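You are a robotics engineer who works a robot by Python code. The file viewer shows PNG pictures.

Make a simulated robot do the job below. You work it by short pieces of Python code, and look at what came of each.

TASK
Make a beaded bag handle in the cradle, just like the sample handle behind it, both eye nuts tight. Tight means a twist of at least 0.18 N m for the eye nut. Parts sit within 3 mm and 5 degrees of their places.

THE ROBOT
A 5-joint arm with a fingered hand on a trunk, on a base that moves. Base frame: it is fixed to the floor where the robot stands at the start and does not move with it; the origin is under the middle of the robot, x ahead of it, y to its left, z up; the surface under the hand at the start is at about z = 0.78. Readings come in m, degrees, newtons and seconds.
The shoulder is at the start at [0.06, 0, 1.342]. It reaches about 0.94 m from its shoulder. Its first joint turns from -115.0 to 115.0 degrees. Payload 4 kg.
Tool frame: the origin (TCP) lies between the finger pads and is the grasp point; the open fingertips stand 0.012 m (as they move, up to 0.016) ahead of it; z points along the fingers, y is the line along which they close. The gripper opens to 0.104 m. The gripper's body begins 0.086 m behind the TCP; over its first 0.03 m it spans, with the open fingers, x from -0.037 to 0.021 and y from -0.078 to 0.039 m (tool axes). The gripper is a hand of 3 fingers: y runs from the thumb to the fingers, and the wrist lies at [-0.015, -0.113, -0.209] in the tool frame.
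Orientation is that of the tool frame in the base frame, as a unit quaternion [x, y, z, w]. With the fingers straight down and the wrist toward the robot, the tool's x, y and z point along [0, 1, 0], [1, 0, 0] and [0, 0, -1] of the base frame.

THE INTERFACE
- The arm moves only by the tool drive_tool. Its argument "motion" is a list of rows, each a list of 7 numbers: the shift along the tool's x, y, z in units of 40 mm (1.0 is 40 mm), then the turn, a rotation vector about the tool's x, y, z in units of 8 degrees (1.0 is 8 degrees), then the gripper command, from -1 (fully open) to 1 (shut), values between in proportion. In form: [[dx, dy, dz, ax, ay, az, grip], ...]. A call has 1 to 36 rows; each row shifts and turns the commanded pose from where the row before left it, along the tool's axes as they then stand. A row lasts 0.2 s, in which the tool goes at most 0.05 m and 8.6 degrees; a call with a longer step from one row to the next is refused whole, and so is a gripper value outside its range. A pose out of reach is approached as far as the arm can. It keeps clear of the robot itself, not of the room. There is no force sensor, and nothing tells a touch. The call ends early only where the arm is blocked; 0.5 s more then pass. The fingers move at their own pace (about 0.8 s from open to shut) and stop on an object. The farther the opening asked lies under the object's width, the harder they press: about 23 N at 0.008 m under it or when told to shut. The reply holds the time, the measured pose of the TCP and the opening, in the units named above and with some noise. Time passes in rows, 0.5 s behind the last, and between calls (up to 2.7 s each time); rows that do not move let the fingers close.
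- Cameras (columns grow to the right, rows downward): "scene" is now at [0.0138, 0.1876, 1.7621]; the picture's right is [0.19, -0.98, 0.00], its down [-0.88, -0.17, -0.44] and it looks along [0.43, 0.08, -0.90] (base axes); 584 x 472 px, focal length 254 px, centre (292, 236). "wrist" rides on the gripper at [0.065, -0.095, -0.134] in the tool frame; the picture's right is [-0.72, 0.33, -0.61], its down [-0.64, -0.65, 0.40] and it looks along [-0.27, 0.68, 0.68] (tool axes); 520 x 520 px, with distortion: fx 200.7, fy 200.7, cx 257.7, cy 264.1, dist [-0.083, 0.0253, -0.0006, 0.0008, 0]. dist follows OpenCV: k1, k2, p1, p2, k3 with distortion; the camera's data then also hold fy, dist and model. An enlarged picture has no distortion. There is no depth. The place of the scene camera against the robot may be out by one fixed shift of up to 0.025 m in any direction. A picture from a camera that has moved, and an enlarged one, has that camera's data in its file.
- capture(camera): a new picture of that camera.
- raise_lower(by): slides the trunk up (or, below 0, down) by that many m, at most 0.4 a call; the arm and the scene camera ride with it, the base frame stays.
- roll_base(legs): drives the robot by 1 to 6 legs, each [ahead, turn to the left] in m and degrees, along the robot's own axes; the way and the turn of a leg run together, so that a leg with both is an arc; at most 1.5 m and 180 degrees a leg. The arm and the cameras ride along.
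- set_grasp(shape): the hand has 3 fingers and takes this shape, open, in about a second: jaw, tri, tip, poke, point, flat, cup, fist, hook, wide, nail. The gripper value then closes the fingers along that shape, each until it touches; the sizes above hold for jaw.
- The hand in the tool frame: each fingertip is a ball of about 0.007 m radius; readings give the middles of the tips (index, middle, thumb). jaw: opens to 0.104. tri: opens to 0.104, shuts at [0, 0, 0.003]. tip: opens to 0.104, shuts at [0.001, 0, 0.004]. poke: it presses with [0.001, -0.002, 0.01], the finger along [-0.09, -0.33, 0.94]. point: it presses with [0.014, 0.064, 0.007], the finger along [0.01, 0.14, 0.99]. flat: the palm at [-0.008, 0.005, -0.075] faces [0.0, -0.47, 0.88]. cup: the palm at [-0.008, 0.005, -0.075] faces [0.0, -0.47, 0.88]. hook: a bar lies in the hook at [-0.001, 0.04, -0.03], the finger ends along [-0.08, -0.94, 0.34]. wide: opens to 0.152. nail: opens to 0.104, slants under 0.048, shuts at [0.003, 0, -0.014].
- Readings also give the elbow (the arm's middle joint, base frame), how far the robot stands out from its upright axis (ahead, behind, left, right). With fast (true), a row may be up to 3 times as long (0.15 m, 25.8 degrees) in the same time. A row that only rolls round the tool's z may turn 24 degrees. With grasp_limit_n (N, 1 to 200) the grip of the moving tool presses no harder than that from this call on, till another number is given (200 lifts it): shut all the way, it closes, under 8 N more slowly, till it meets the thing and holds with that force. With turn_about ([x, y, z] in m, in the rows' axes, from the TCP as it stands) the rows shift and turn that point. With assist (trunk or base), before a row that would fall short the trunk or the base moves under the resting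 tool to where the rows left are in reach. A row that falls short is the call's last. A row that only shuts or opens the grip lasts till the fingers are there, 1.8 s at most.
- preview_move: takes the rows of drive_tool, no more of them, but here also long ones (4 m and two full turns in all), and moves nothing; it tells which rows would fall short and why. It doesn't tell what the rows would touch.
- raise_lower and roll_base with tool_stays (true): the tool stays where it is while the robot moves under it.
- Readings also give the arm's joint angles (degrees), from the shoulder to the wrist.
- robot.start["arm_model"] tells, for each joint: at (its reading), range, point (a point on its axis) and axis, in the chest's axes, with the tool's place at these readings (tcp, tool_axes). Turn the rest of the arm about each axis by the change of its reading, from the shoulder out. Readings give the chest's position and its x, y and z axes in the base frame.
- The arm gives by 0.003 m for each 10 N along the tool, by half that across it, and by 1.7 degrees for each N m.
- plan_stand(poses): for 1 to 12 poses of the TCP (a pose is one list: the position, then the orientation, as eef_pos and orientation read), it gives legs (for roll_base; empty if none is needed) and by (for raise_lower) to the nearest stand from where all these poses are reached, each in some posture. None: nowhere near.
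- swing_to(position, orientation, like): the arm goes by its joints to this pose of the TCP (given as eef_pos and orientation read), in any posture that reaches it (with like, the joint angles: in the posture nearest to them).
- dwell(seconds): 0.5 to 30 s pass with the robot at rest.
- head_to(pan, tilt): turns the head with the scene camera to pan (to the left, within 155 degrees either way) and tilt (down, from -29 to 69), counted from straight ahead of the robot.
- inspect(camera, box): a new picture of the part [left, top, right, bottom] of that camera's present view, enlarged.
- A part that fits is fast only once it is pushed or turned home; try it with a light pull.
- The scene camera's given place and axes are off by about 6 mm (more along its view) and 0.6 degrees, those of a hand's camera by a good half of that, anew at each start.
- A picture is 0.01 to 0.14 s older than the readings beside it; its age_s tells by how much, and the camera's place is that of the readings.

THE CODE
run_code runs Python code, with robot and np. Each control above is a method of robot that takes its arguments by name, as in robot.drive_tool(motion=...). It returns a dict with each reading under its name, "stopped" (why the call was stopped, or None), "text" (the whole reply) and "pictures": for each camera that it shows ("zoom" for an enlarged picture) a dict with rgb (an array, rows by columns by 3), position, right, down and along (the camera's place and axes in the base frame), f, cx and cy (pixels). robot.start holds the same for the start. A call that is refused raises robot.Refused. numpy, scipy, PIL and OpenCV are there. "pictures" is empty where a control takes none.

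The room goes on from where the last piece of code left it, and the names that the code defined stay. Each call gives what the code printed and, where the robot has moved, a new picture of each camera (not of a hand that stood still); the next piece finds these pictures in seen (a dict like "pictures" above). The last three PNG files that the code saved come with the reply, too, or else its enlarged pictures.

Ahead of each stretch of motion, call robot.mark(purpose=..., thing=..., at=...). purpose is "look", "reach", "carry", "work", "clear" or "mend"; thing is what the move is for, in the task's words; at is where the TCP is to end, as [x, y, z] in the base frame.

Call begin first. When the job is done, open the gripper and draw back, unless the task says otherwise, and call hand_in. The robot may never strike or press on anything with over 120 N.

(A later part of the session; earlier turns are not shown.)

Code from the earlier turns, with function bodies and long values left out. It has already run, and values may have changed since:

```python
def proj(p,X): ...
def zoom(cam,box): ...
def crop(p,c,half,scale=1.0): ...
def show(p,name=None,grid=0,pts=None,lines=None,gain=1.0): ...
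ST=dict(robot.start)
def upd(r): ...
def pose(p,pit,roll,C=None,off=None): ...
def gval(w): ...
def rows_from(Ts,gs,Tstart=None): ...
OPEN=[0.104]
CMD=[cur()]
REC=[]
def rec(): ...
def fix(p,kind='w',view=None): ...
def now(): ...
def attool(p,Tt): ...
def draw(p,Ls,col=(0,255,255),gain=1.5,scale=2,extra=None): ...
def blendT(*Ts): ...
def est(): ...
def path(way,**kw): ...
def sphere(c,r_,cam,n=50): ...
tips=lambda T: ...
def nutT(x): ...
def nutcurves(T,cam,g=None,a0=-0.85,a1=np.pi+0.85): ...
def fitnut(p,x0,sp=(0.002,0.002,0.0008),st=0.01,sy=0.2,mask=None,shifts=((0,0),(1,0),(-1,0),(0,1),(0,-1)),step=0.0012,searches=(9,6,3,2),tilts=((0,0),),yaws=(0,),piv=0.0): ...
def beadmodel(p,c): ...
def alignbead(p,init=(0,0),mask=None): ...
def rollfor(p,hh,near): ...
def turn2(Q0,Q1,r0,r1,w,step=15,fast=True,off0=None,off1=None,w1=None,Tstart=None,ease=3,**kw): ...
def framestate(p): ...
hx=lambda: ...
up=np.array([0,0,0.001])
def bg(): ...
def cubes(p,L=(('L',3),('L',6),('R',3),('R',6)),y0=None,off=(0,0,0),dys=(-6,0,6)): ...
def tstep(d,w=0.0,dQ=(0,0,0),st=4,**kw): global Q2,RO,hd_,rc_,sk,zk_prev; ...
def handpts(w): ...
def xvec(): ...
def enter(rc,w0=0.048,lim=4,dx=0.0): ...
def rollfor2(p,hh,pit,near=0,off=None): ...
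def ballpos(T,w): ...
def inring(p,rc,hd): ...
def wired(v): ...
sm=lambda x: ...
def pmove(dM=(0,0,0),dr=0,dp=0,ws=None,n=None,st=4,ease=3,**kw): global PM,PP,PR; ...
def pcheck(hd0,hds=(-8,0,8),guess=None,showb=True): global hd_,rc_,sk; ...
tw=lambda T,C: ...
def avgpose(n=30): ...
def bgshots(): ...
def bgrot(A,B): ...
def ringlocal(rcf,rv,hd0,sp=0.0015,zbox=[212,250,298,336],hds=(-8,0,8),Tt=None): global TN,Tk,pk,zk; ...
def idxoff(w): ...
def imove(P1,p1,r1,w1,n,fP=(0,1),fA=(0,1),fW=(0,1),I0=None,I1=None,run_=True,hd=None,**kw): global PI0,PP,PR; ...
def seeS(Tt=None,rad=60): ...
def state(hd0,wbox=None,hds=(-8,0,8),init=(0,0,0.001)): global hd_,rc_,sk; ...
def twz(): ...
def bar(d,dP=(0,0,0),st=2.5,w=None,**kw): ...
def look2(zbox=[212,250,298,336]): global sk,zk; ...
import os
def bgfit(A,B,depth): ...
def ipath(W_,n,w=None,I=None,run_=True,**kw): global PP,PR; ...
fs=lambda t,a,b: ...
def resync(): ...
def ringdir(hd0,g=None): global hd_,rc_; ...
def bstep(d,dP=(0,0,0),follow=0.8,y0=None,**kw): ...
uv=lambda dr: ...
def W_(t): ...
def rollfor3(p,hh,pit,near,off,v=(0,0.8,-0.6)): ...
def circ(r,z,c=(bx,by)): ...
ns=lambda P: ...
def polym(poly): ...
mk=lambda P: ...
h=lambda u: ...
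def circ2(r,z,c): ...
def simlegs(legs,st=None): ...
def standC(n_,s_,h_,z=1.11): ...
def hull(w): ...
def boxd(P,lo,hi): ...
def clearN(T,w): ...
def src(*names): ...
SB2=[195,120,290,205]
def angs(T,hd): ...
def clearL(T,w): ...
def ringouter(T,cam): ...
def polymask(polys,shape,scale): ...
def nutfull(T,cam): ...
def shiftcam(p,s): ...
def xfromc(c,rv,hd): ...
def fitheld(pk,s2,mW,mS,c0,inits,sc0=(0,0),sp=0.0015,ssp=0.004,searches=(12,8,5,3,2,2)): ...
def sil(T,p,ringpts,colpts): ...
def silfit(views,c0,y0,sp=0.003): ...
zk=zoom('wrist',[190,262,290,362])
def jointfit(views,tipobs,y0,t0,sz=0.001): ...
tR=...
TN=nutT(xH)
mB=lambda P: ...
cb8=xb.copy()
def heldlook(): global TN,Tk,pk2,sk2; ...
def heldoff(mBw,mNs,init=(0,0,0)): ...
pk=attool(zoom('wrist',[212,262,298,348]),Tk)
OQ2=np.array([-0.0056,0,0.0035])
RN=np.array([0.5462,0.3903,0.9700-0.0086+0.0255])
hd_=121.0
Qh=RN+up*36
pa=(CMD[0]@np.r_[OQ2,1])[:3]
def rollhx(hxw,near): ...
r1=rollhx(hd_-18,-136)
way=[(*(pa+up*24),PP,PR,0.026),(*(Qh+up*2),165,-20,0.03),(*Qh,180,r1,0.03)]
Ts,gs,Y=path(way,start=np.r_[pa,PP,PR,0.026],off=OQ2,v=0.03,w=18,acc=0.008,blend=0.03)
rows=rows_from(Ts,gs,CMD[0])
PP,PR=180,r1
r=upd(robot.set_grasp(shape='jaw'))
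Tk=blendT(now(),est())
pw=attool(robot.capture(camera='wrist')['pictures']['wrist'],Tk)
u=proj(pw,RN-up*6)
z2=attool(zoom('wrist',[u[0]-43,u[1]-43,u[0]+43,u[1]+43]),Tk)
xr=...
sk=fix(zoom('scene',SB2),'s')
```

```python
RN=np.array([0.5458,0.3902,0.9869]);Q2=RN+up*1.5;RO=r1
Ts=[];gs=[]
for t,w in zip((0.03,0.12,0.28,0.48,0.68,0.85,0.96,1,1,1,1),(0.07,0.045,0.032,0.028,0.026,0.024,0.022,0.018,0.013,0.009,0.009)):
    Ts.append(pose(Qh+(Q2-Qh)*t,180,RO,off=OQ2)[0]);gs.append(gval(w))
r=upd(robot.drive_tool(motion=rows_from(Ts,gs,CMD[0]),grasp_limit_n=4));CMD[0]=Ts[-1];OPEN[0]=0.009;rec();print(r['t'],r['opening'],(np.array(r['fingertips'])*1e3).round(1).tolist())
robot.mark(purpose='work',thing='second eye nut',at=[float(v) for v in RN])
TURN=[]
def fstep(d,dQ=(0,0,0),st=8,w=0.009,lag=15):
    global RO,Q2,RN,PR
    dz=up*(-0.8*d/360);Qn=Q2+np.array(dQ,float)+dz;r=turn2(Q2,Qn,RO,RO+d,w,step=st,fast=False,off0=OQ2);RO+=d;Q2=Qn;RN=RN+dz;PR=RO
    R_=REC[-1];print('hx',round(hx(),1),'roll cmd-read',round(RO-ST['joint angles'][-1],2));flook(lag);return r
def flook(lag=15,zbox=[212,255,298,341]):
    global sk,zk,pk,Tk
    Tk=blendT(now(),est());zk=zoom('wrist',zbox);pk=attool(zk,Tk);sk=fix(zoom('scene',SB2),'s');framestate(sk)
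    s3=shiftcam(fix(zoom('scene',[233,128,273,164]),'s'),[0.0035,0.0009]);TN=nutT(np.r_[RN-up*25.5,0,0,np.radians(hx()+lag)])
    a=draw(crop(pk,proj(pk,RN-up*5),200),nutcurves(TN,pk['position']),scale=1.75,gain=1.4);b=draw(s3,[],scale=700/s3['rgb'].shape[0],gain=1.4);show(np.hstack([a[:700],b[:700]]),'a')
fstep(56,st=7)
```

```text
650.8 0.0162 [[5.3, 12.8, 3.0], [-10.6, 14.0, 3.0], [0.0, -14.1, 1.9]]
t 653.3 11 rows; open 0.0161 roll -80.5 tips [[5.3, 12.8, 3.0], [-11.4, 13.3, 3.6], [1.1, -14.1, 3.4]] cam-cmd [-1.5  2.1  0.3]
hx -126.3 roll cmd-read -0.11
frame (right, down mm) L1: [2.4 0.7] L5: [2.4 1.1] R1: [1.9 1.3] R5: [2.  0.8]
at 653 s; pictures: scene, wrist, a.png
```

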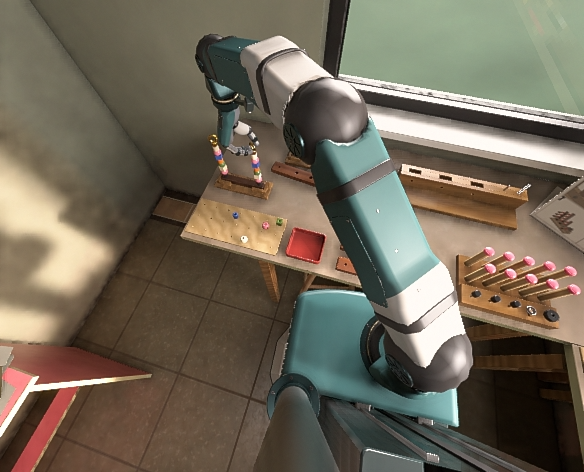

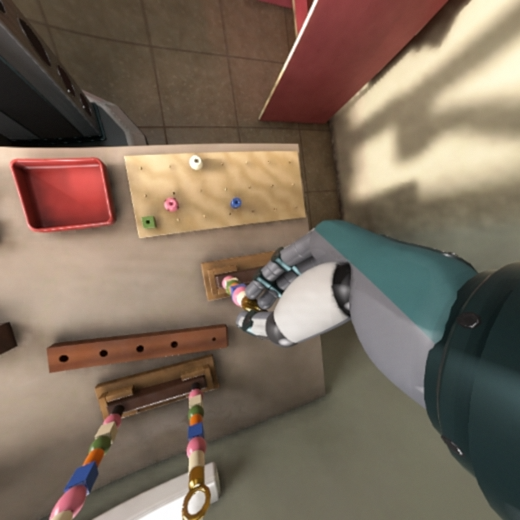

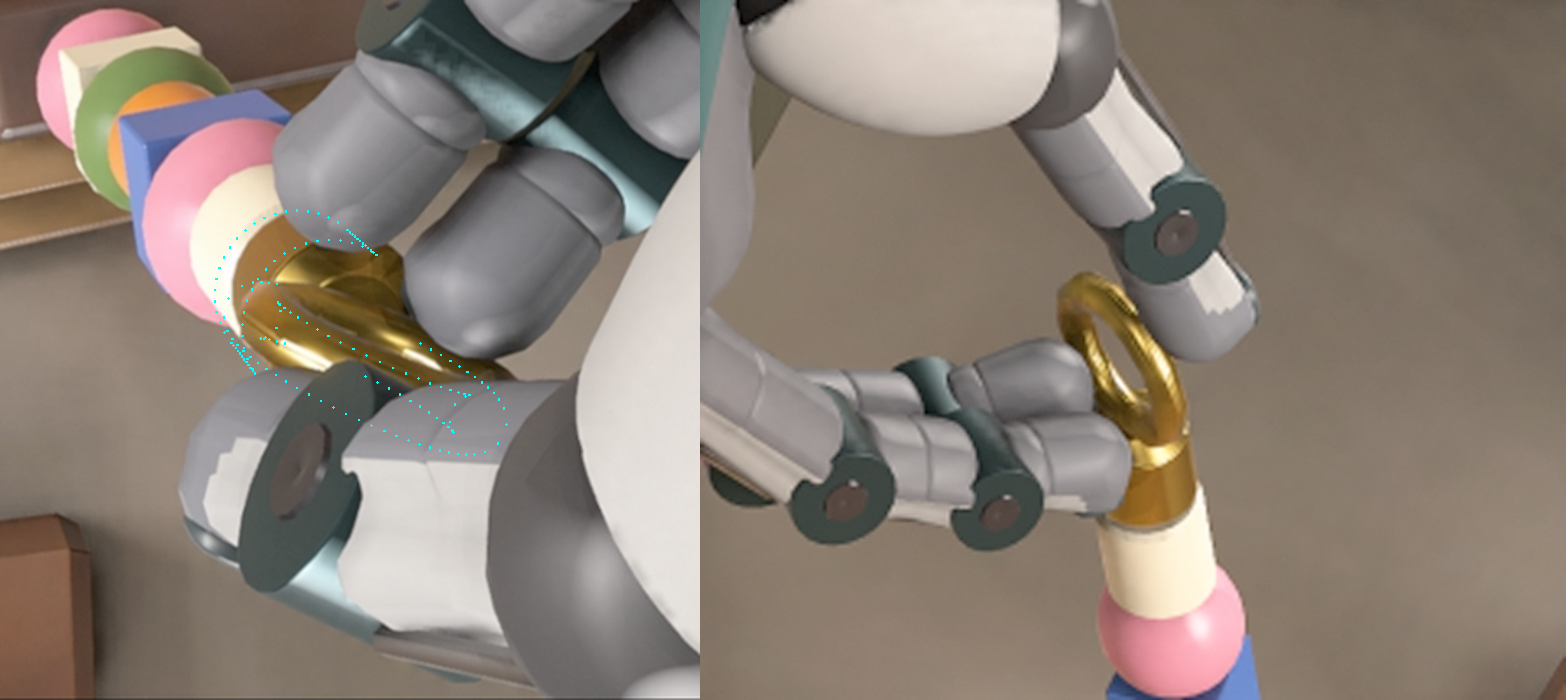

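```python
fstep(171.5-RO,dQ=(0.0004,-0.0004,0),st=8)
```

```text
t 660.5 34 rows; open 0.0148 roll 171.6 tips [[6.1, 12.0, 3.5], [-11.5, 14.7, 2.4], [1.1, -14.1, 3.4]] cam-cmd [-1.   0.7  0.2]
hx -21.4 roll cmd-read -0.1
frame (right, down mm) L1: [2.6 0.4] L5: [2.8 0.6] R1: [2.4 0.9] R5: [2.6 0.4]
at 660 s; pictures: scene, wrist, a.png
```

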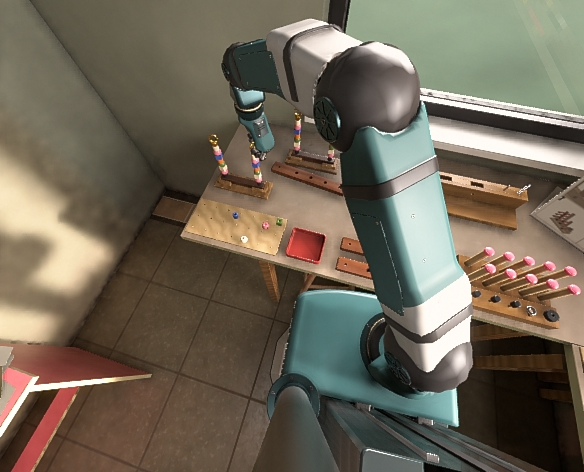

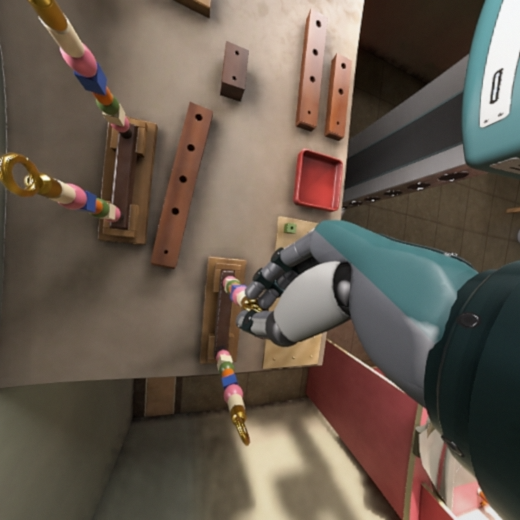

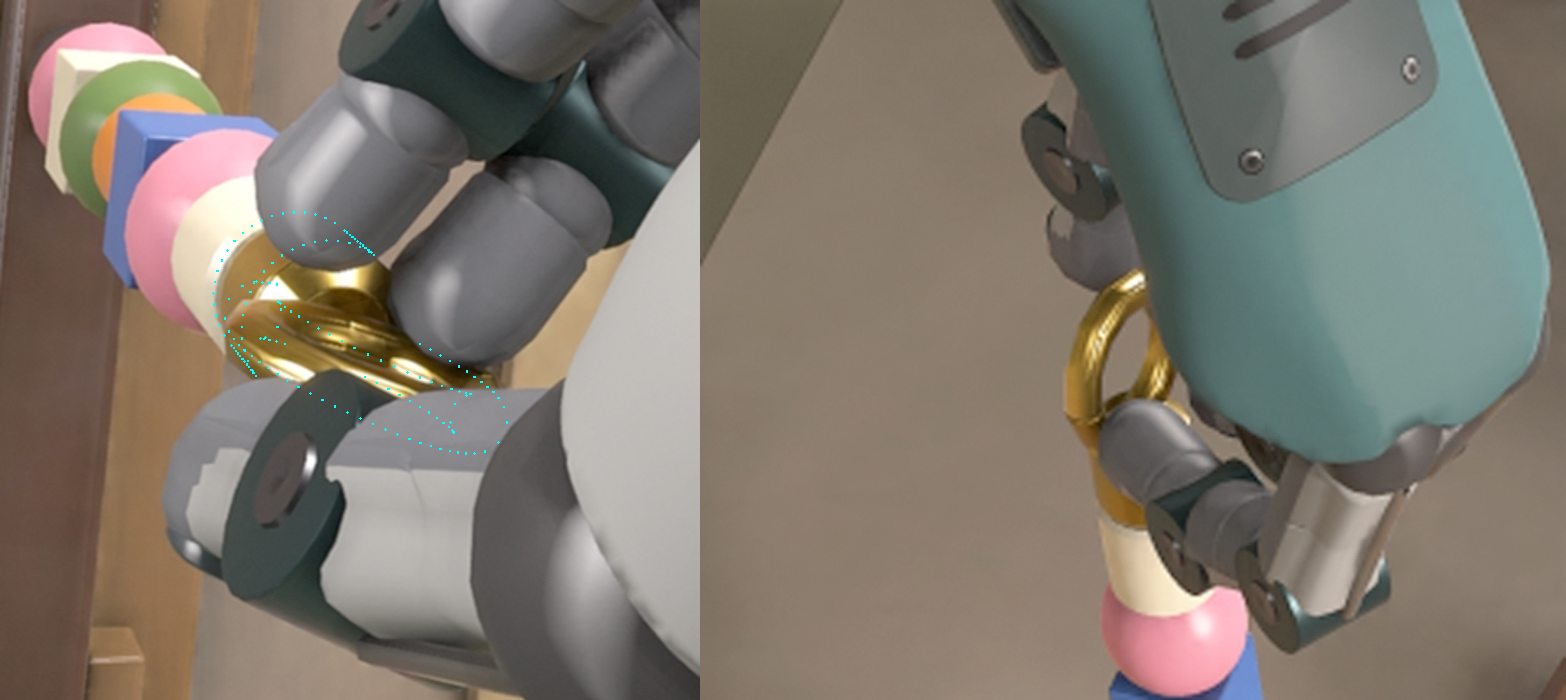

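```python
TURN.append(300)
def rewind(r1,wopen=0.040,st=22,dQ=(0,0,0),close=(0.028,0.022,0.016,0.012,0.009,0.009)):
    global RO,Q2,PR
    Qn=Q2+np.array(dQ,float);Ts=[CMD[0]]*3;ws=[wopen]*3;ease=2.5
    n=int(np.ceil(abs(r1-RO)/st+ease*0.75));v=np.minimum(1,np.minimum((np.arange(n)+0.6)/ease,(n-np.arange(n)-0.4)/ease));s=np.cumsum(v)/v.sum()
    for a in s: T,q,ok=pose(Q2+(Qn-Q2)*a,180,RO+(r1-RO)*a,off=OQ2);assert ok;Ts.append(T);ws.append(wopen)
    Ts+=[Ts[-1]]*len(close);ws+=list(close)
    rows=rows_from(Ts,[gval(w) for w in ws],CMD[0]);tx=robot.preview_move(motion=rows)['text'];assert tx.startswith('every row is in reach'),tx
    r=upd(robot.drive_tool(motion=rows,fast=True));CMD[0]=Ts[-1];OPEN[0]=ws[-1];RO=PR=r1;Q2=Qn;Tk=rec()
    print('t',r['t'],len(rows),'rows; open',r['opening'],r['joint angles'],(np.array(r['fingertips'])*1e3).round(1).tolist(),'cam-cmd',((Tk[:3,3]-Ts[-1][:3,3])*1e3).round(1));return r
rewind(-171.5,dQ=(-0.0002,-0.0002,0));flook(24)
```

```text
t 668.2 27 rows; open 0.0173 [-43.2, 39.7, 0.0, 77.6, 0.0, 62.8, -171.3] [[6.1, 12.0, 3.5], [-10.8, 18.0, 4.7], [-0.1, -14.6, 2.4]] cam-cmd [-1.6  1.3  0.3]
frame (right, down mm) L1: [2.5 0.7] L5: [2.4 1.4] R1: [2.5 1.7] R5: [2.6 1.8]
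at 668 s; pictures: scene, wrist, a.png
```

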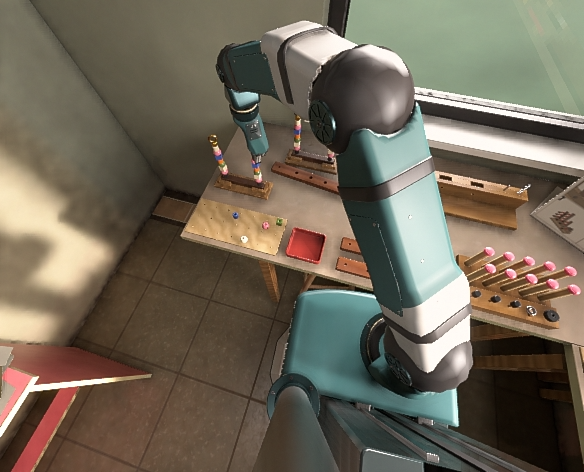

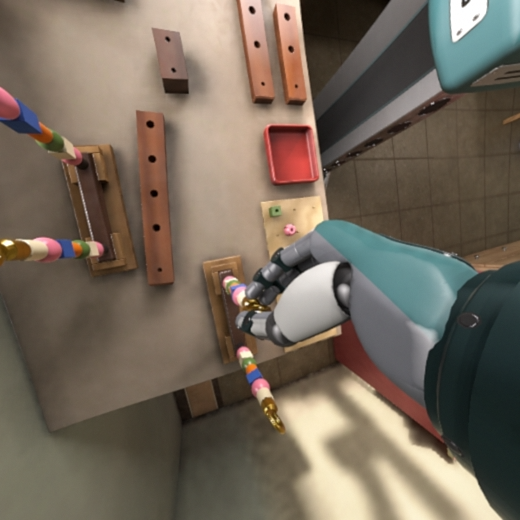

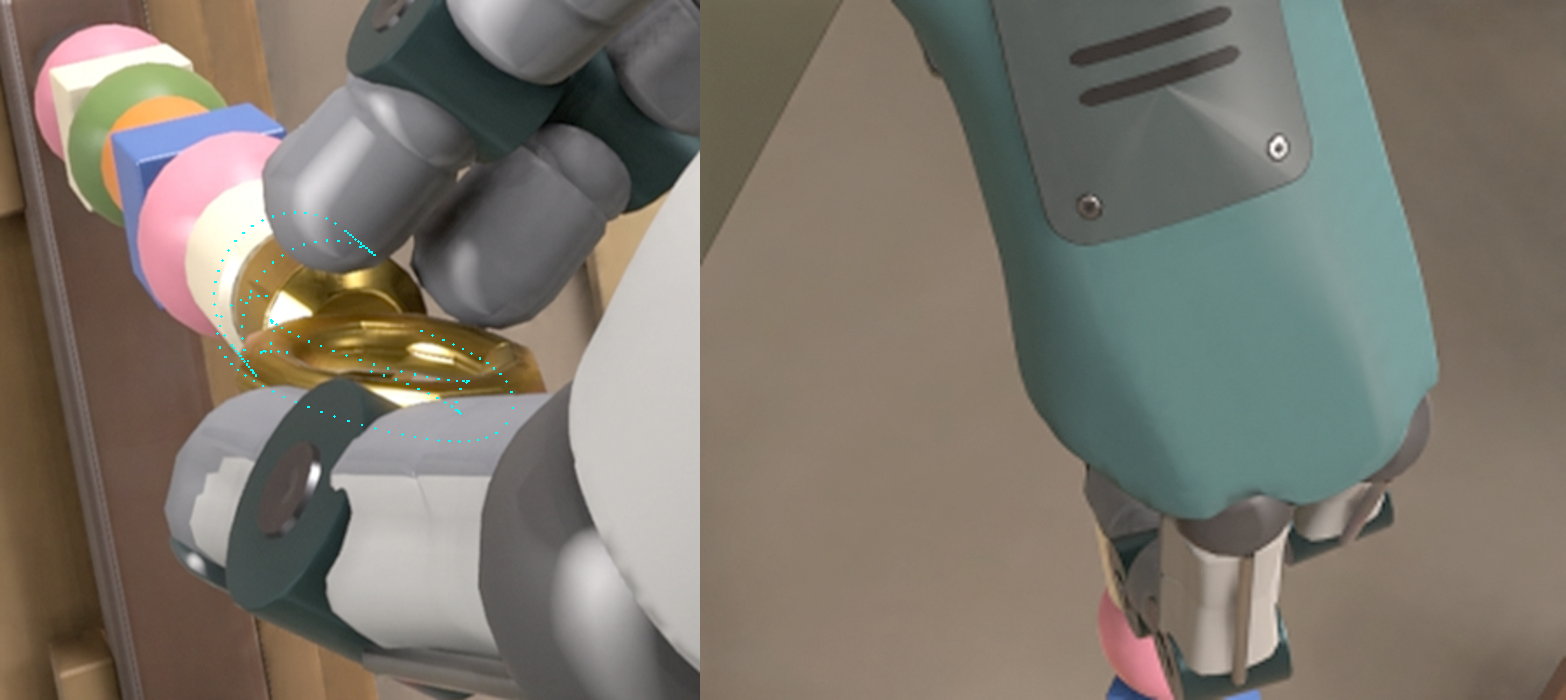

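```python
fstep(63,st=8,lag=30)
```

```text
t 670.7 11 rows; open 0.0166 roll -108.3 tips [[5.5, 13.6, 3.4], [-11.2, 19.0, 5.3], [-0.1, -15.5, 2.5]] cam-cmd [-1.1  2.2  0.1]
hx -98.2 roll cmd-read -0.2
frame (right, down mm) L1: [2.5 0.6] L5: [2.4 0.9] R1: [5.6 5.4] R5: [2.1 1.2]
at 671 s; pictures: scene, wrist, a.png
```

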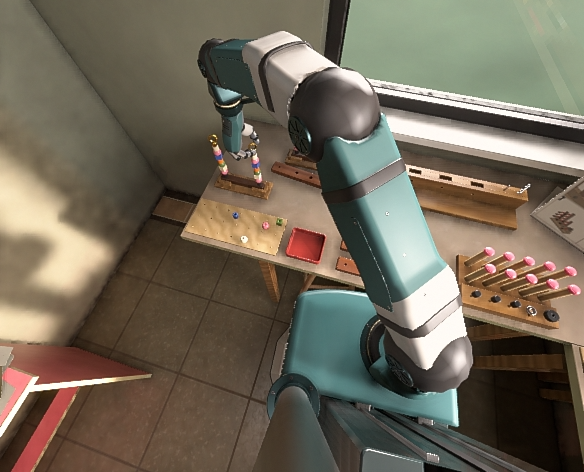

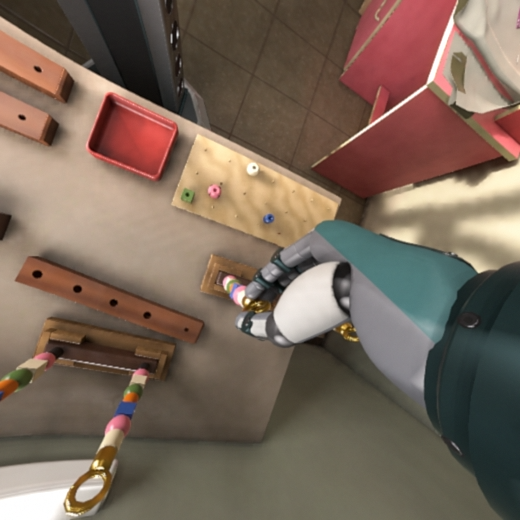

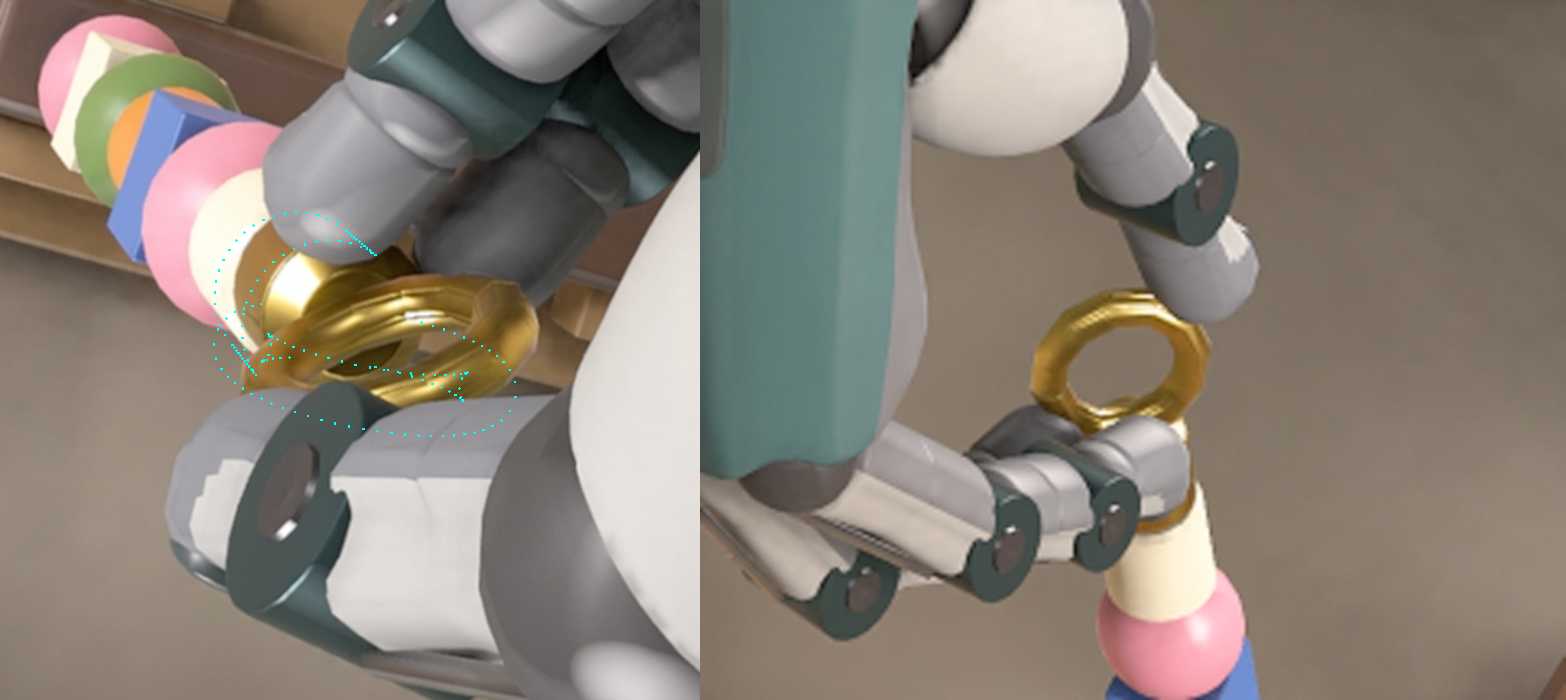

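```python
def ringnow(hd0,hds=(-12,0,12),show_=True):
    global TN
    s3=shiftcam(fix(zoom('scene',[233,128,273,164]),'s'),[0.0035,0.0009]);s3=alignbead(s3,mask=lambda P:(P[:,1]>proj(s3,cb8)[1])*1.0)
    x=fitnut(s3,np.r_[tR[:2],RN[2]-0.0255,0,0,np.radians(hd0)],sp=(0.0005,0.0005,0.0012),st=0.01,sy=0.4,yaws=np.radians(hds),step=0.0007,searches=(6,4,3,2))
    print('gap to bead',round((x[2]-cb8[2])*1e3,2),'lag',round((np.degrees(x[5])-hx())%180,1));TN=nutT(x)
    if show_: show(draw(crop(s3,proj(s3,RN-up*10),130),nutcurves(TN,s3['position']),extra=beadmodel(s3,cb8),scale=3,gain=1.4),'b')
    return np.degrees(x[5])
hd_=ringnow(hx()+63)
rc_,hd2=ringlocal(RN+[-0.0007,0.0015,0],np.zeros(3),hx()+63,zbox=[212,255,298,341])
```

```text
bead shows off [0.2  0.37] 0.6
nut fit 0.66 foot [0.546  0.3912 0.9605] moved [-0.1  0.1 -0.1] tilt [-0.5  0.1] heading -40.4
gap to bead 1.39 lag 57.8
ring fit 0.51 off n,s,z [-0.9  2.1 -1.7] heading -41.0 hand -98.2 in tool [-6.4  2.9  5.6]
  tip (along, across, up) [ -1.9 -15.4  -4.5]
  tip (along, across, up) [-13.6  -3.1  -9.3]
  tip (along, across, up) [14.2  1.7 13.5]
at 671 s; pictures: b.png, a.png
```

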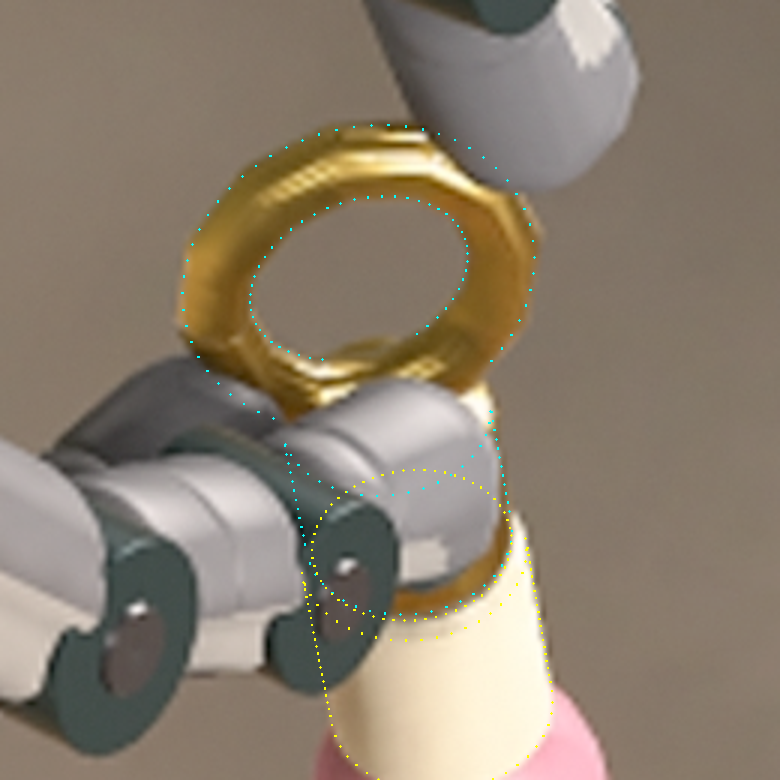

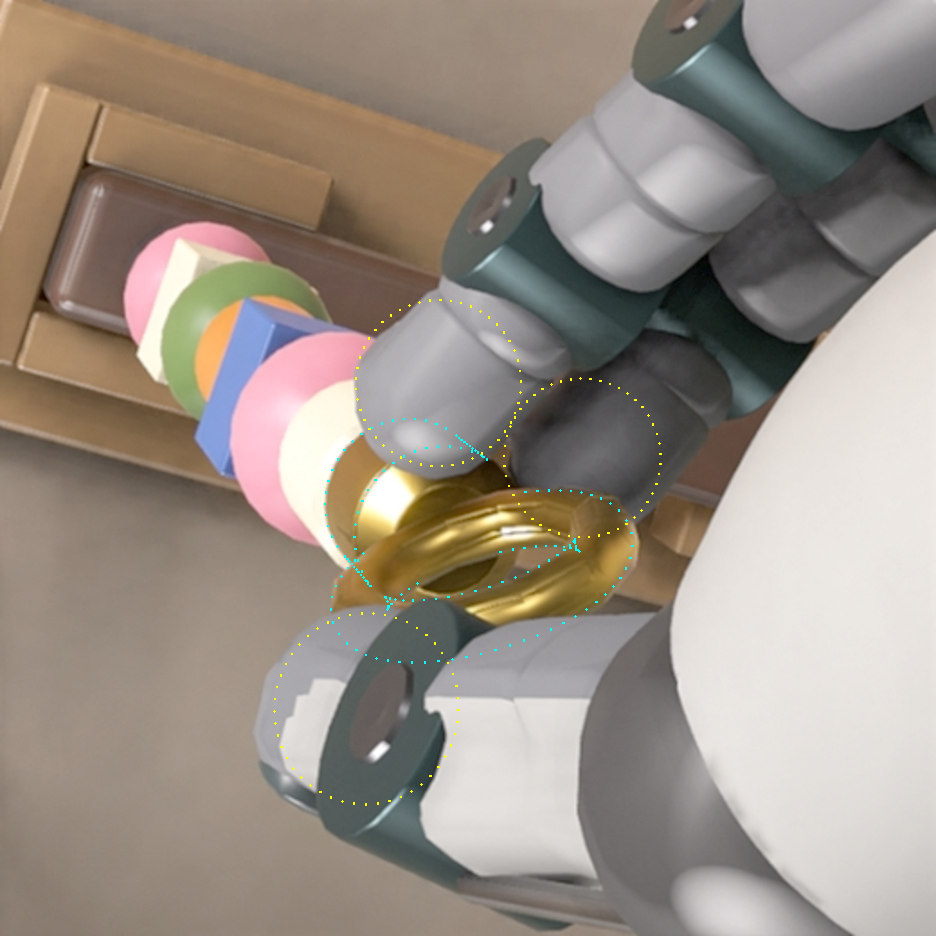

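```python
TURN=[341.5];RN[2]=0.9605+0.0255
robot.mark(purpose='mend',thing='second eye nut',at=[float(v) for v in RN])
rewind(RO-50,wopen=0.028,st=14,dQ=(0,-0.0003,-0.0009),close=(0.020,0.014,0.009,0.009,0.009))
robot.mark(purpose='work',thing='second eye nut',at=[float(v) for v in RN])
fstep(64,st=8,lag=15)
```

```text
t 675.3 14 rows; open 0.0161 [-43.9, 40.6, 0.0, 76.1, 0.0, 63.6, -158.3] [[5.9, 12.1, 3.7], [-10.7, 16.6, 4.6], [0.6, -14.0, 1.8]] cam-cmd [-2.1  0.   0.8]
t 677.8 11 rows; open 0.0156 roll -94.6 tips [[5.9, 12.1, 3.7], [-10.9, 18.2, 4.0], [0.5, -16.0, 3.3]] cam-cmd [-1.1  2.9 -0.2]
hx -112.2 roll cmd-read 0.1
frame (right, down mm) L1: [2.5 0.6] L5: [2.5 1.1] R1: [2.3 1. ] R5: [2.3 0.6]
at 678 s; pictures: scene, wrist, a.png
```

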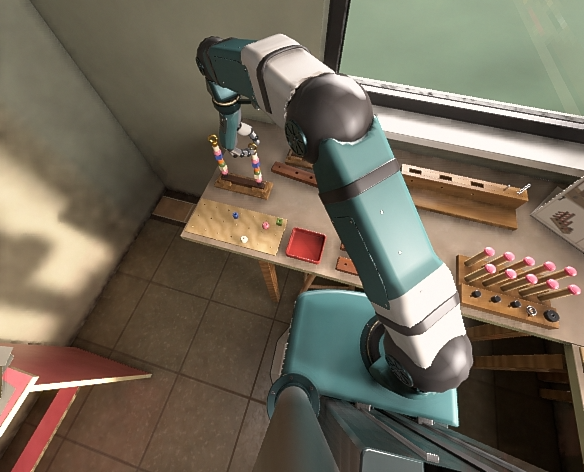

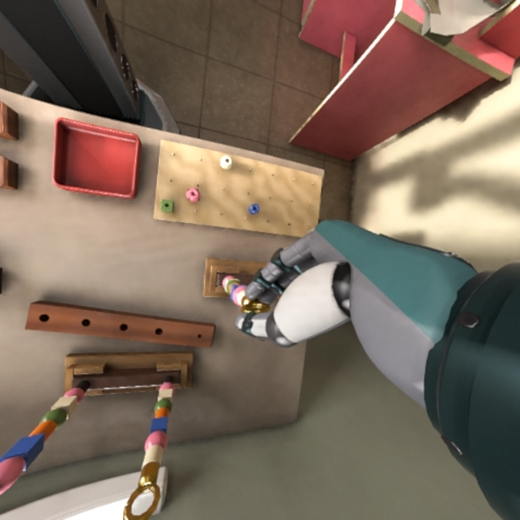

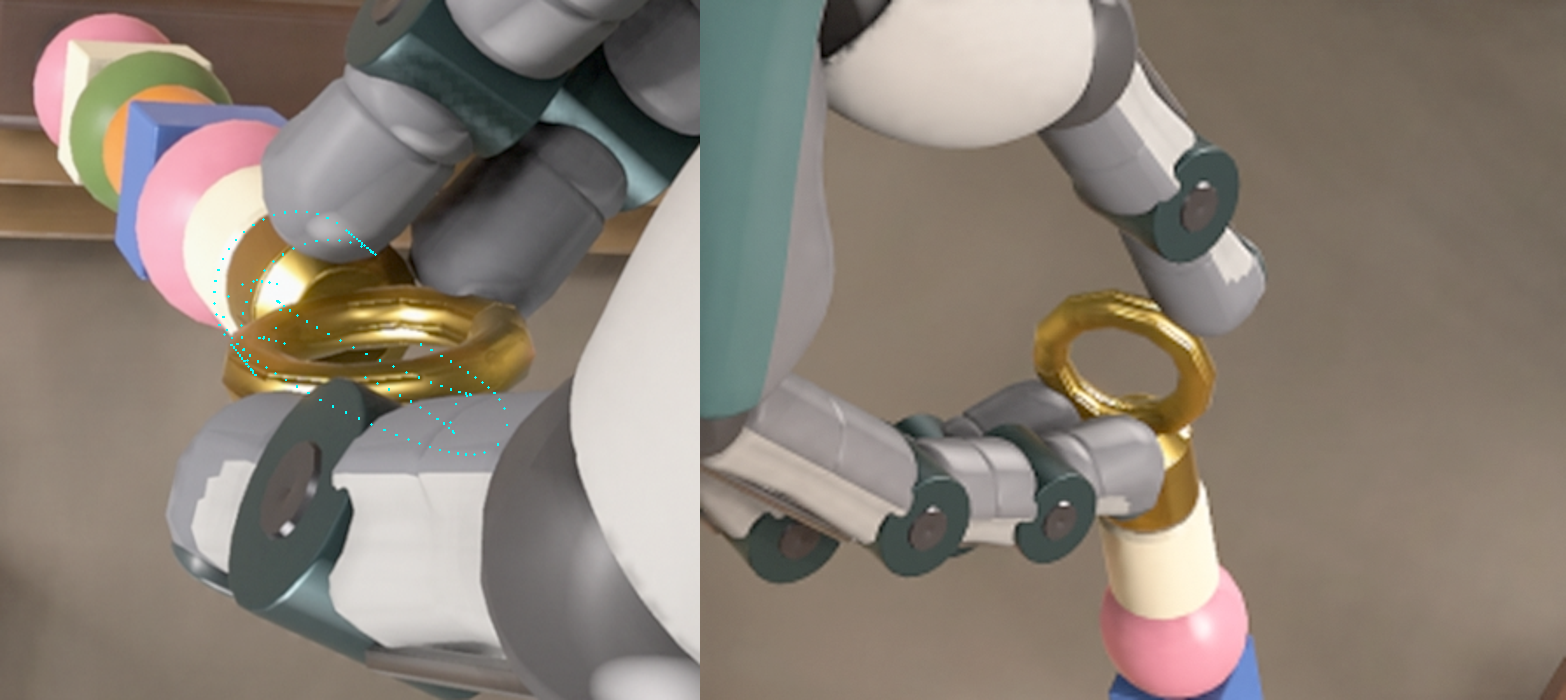

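```python
hd_=ringnow(hx()+45,show_=False);TNs=TN.copy()
rc_,hd2=ringlocal(RN+[-0.0007,0.0018,0],np.zeros(3),hd_,zbox=[212,255,298,341],sp=0.001)
s3=shiftcam(fix(zoom('scene',[233,128,273,164]),'s'),[0.0037,0.0012])
D=TNs[:3,3]-TN[:3,3];print('scene nut - wrist nut',(D*1e3).round(1))
show(draw(crop(s3,proj(s3,RN-up*3),150),nutcurves(TNs,s3['position']),extra=[sphere(t_+D,0.007,s3['position']) for t_ in tips(Tk)],scale=3,gain=1.4),'b')
print(ST['eef_pos'],CMD[0][:3,3],Q2,RN)
```

```text
bead shows off [0.44 0.11] 0.66
nut fit 0.69 foot [0.5458 0.3912 0.9603] moved [-0.4  0.1 -0. ] tilt [-0.5  0.5] heading -66.4
gap to bead 1.21 lag 45.8
ring fit 0.48 off n,s,z [-0.9  1.5 -1.9] heading -65.1 hand -112.2 in tool [-5.4  2.2  5.2]
  tip (along, across, up) [  1.3 -14.4  -4.6]
  tip (along, across, up) [-13.6  -5.4  -8.6]
  tip (along, across, up) [13.8  5.  12.4]
scene nut - wrist nut [ 0.9 -0.3  1.9]
[0.5413, 0.3866, 0.9897] [0.5419 0.3849 0.9893] [0.546  0.3893 0.9865] [0.5458 0.3902 0.9859]
at 678 s; pictures: a.png, b.png
```

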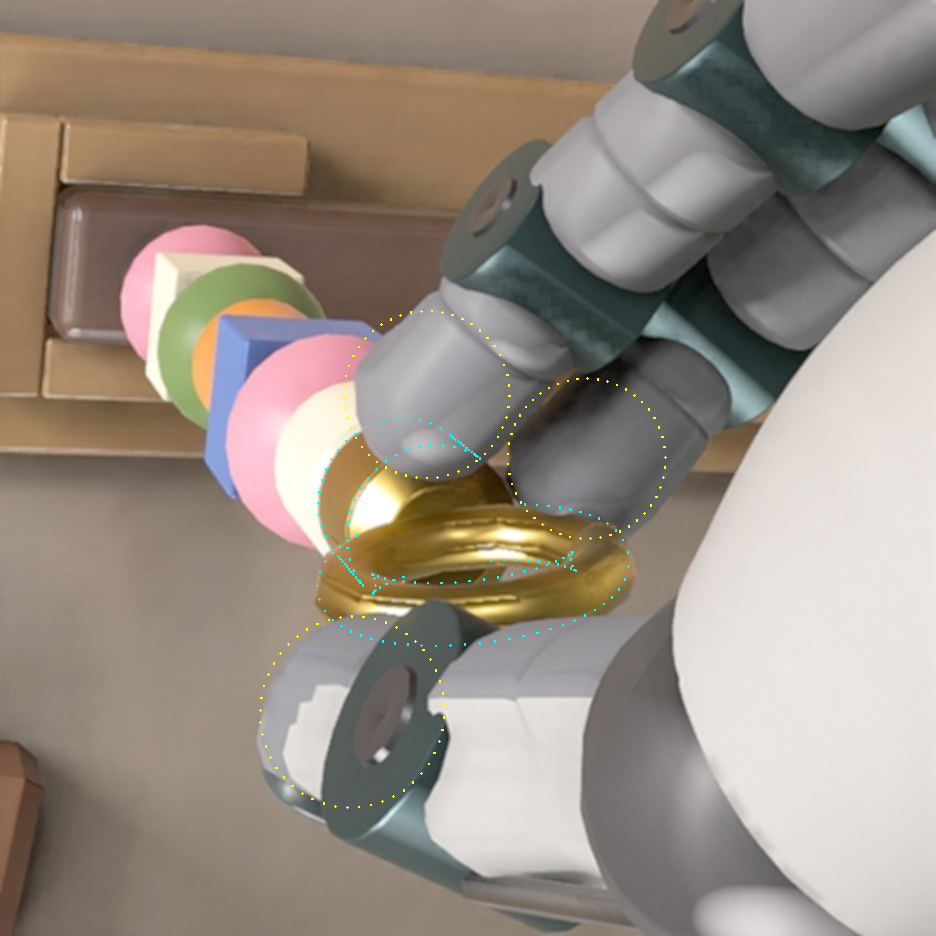

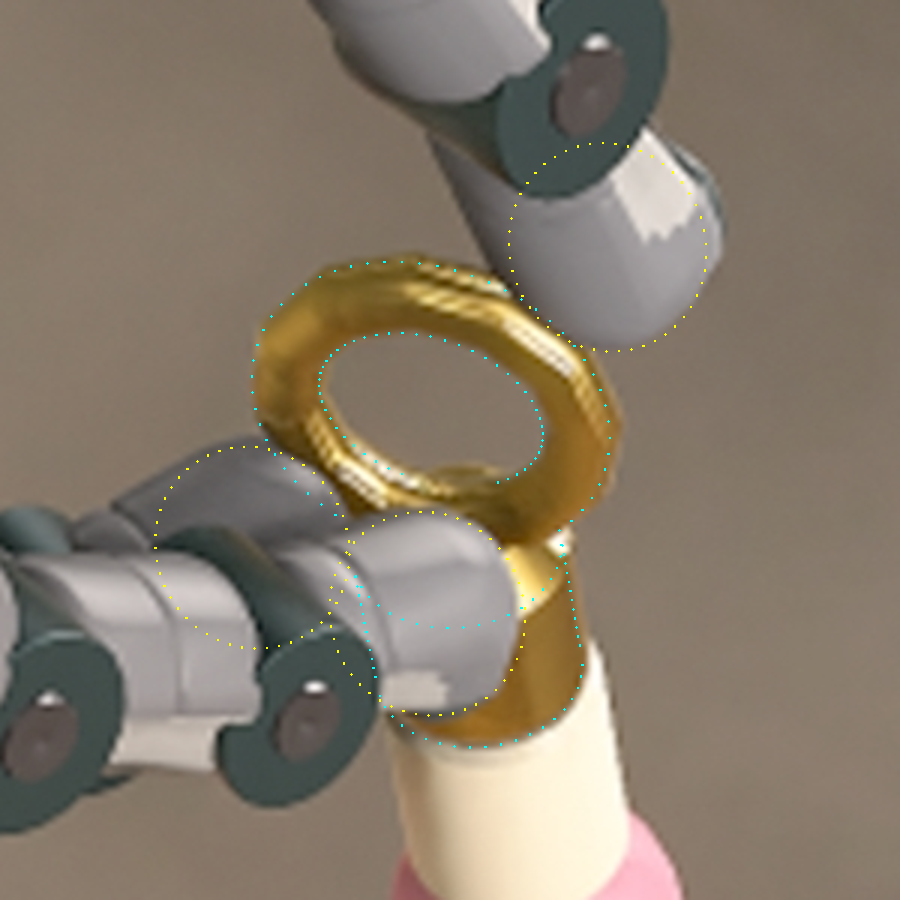

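```python
TURN=[367];robot.mark(purpose='mend',thing='second eye nut',at=[float(v) for v in RN])
Q2=(CMD[0]@np.r_[OQ2+[0,-0.0006,0],1])[:3];OQ2=OQ2+[0,-0.0006,0]
Qw=np.array([0.5460,0.3895,0.9865+0.0020])
rewind(RO-38,wopen=0.022,st=14,dQ=Qw-Q2,close=(0.014,0.008,0.008))
robot.mark(purpose='work',thing='second eye nut',at=[float(v) for v in RN])
fstep(64,st=8,lag=20,w=0.008)
```

```text
t 681.1 11 rows; open 0.0141 [-45.0, 42.7, 0.0, 72.1, 0.0, 65.4, -132.5] [[5.7, 10.6, 2.5], [-10.8, 12.7, 4.1], [0.0, -12.3, 1.8]] cam-cmd [-2.3  1.8  0.2]
t 683.6 11 rows; open 0.0107 roll -68.5 tips [[5.5, 10.2, 3.1], [-10.8, 12.7, 4.1], [0.0, -13.1, 2.9]] cam-cmd [-0.2  2.5  0.1]
hx -138.8 roll cmd-read 0.0
frame (right, down mm) L1: [2.1 0.3] L5: [2.1 0.7] R1: [1.8 0.7] R5: [1.9 0. ]
at 684 s; pictures: scene, wrist, a.png
```

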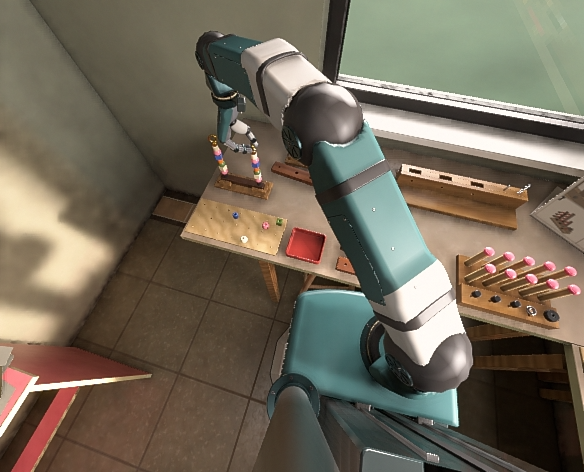

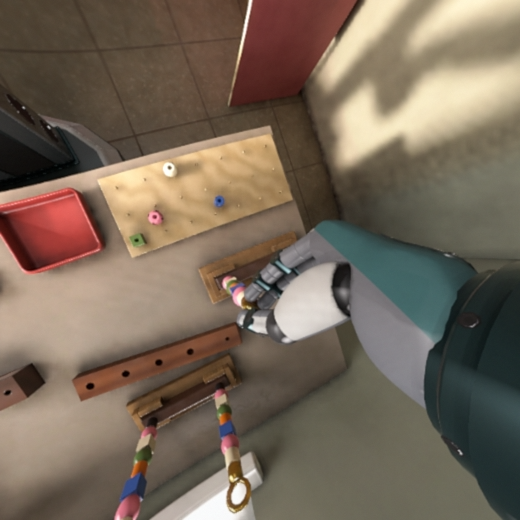

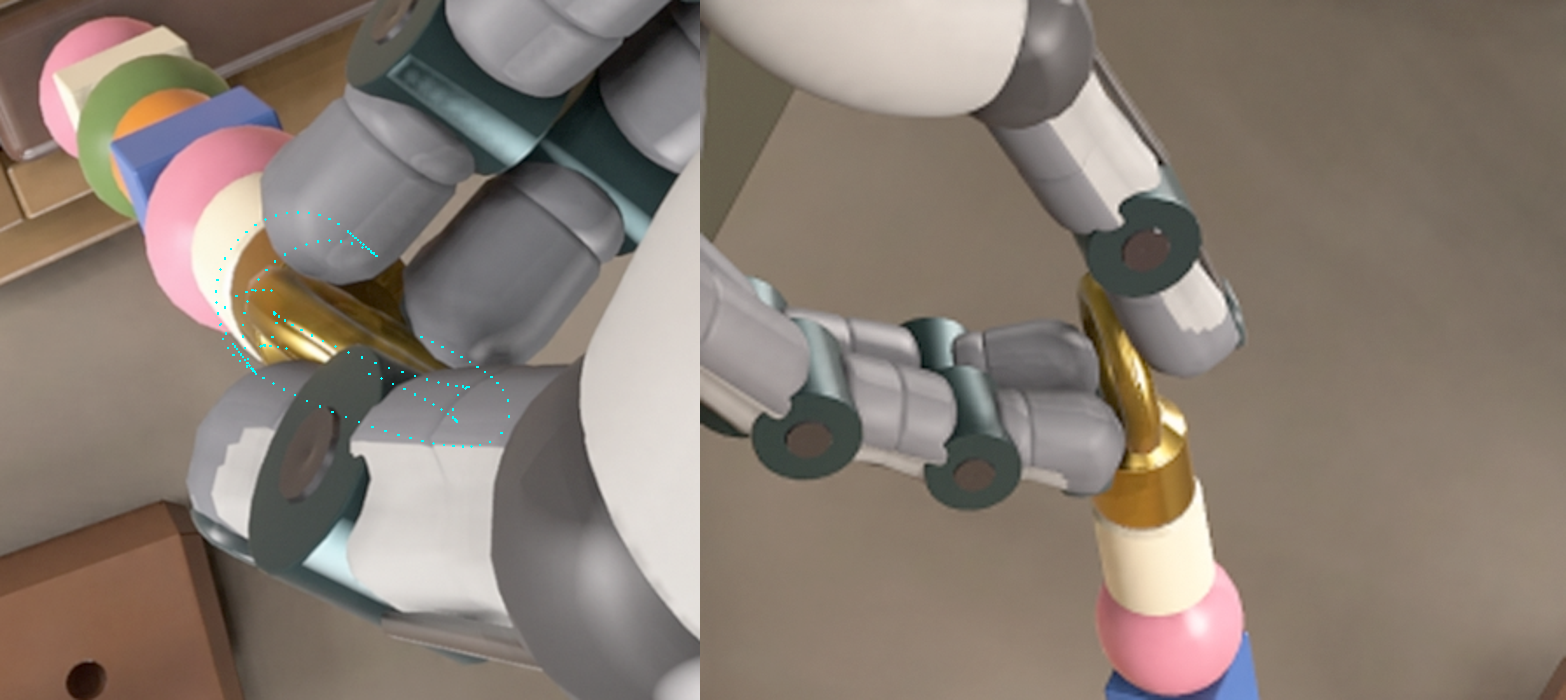

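```python
fstep(171.5-RO,dQ=(0.0002,0.0,0),st=8,lag=8,w=0.008)
rc_,hd2=ringlocal(RN+[-0.0007,0.0005,0],np.zeros(3),hx()+8,zbox=[212,255,298,341],sp=0.001);os.replace('a.png','c.png');flook(8)
```

```text
t 690.6 33 rows; open 0.0094 roll 171.7 tips [[5.5, 9.3, 1.9], [-10.8, 12.7, 4.1], [0.1, -12.0, 3.6]] cam-cmd [-2.   0.2 -0.3]
hx -21.4 roll cmd-read -0.2
frame (right, down mm) L1: [2.3 0.5] L5: [2.4 0.9] R1: [1.8 1.5] R5: [2.2 1.3]
ring fit 0.43 off n,s,z [ 0.2 -0.7 -0.6] heading -3.1 hand -21.4 in tool [-4.3  1.1  6.3]
  tip (along, across, up) [  6.4 -11.8  -1.4]
  tip (along, across, up) [-9.5 -8.  -5.2]
  tip (along, across, up) [ 6.9  7.  10. ]
frame (right, down mm) L1: [2.3 0.8] L5: [2.4 0.9] R1: [1.8 1.5] R5: [2.2 1.2]
at 691 s; pictures: scene, wrist, c.png, a.png
```

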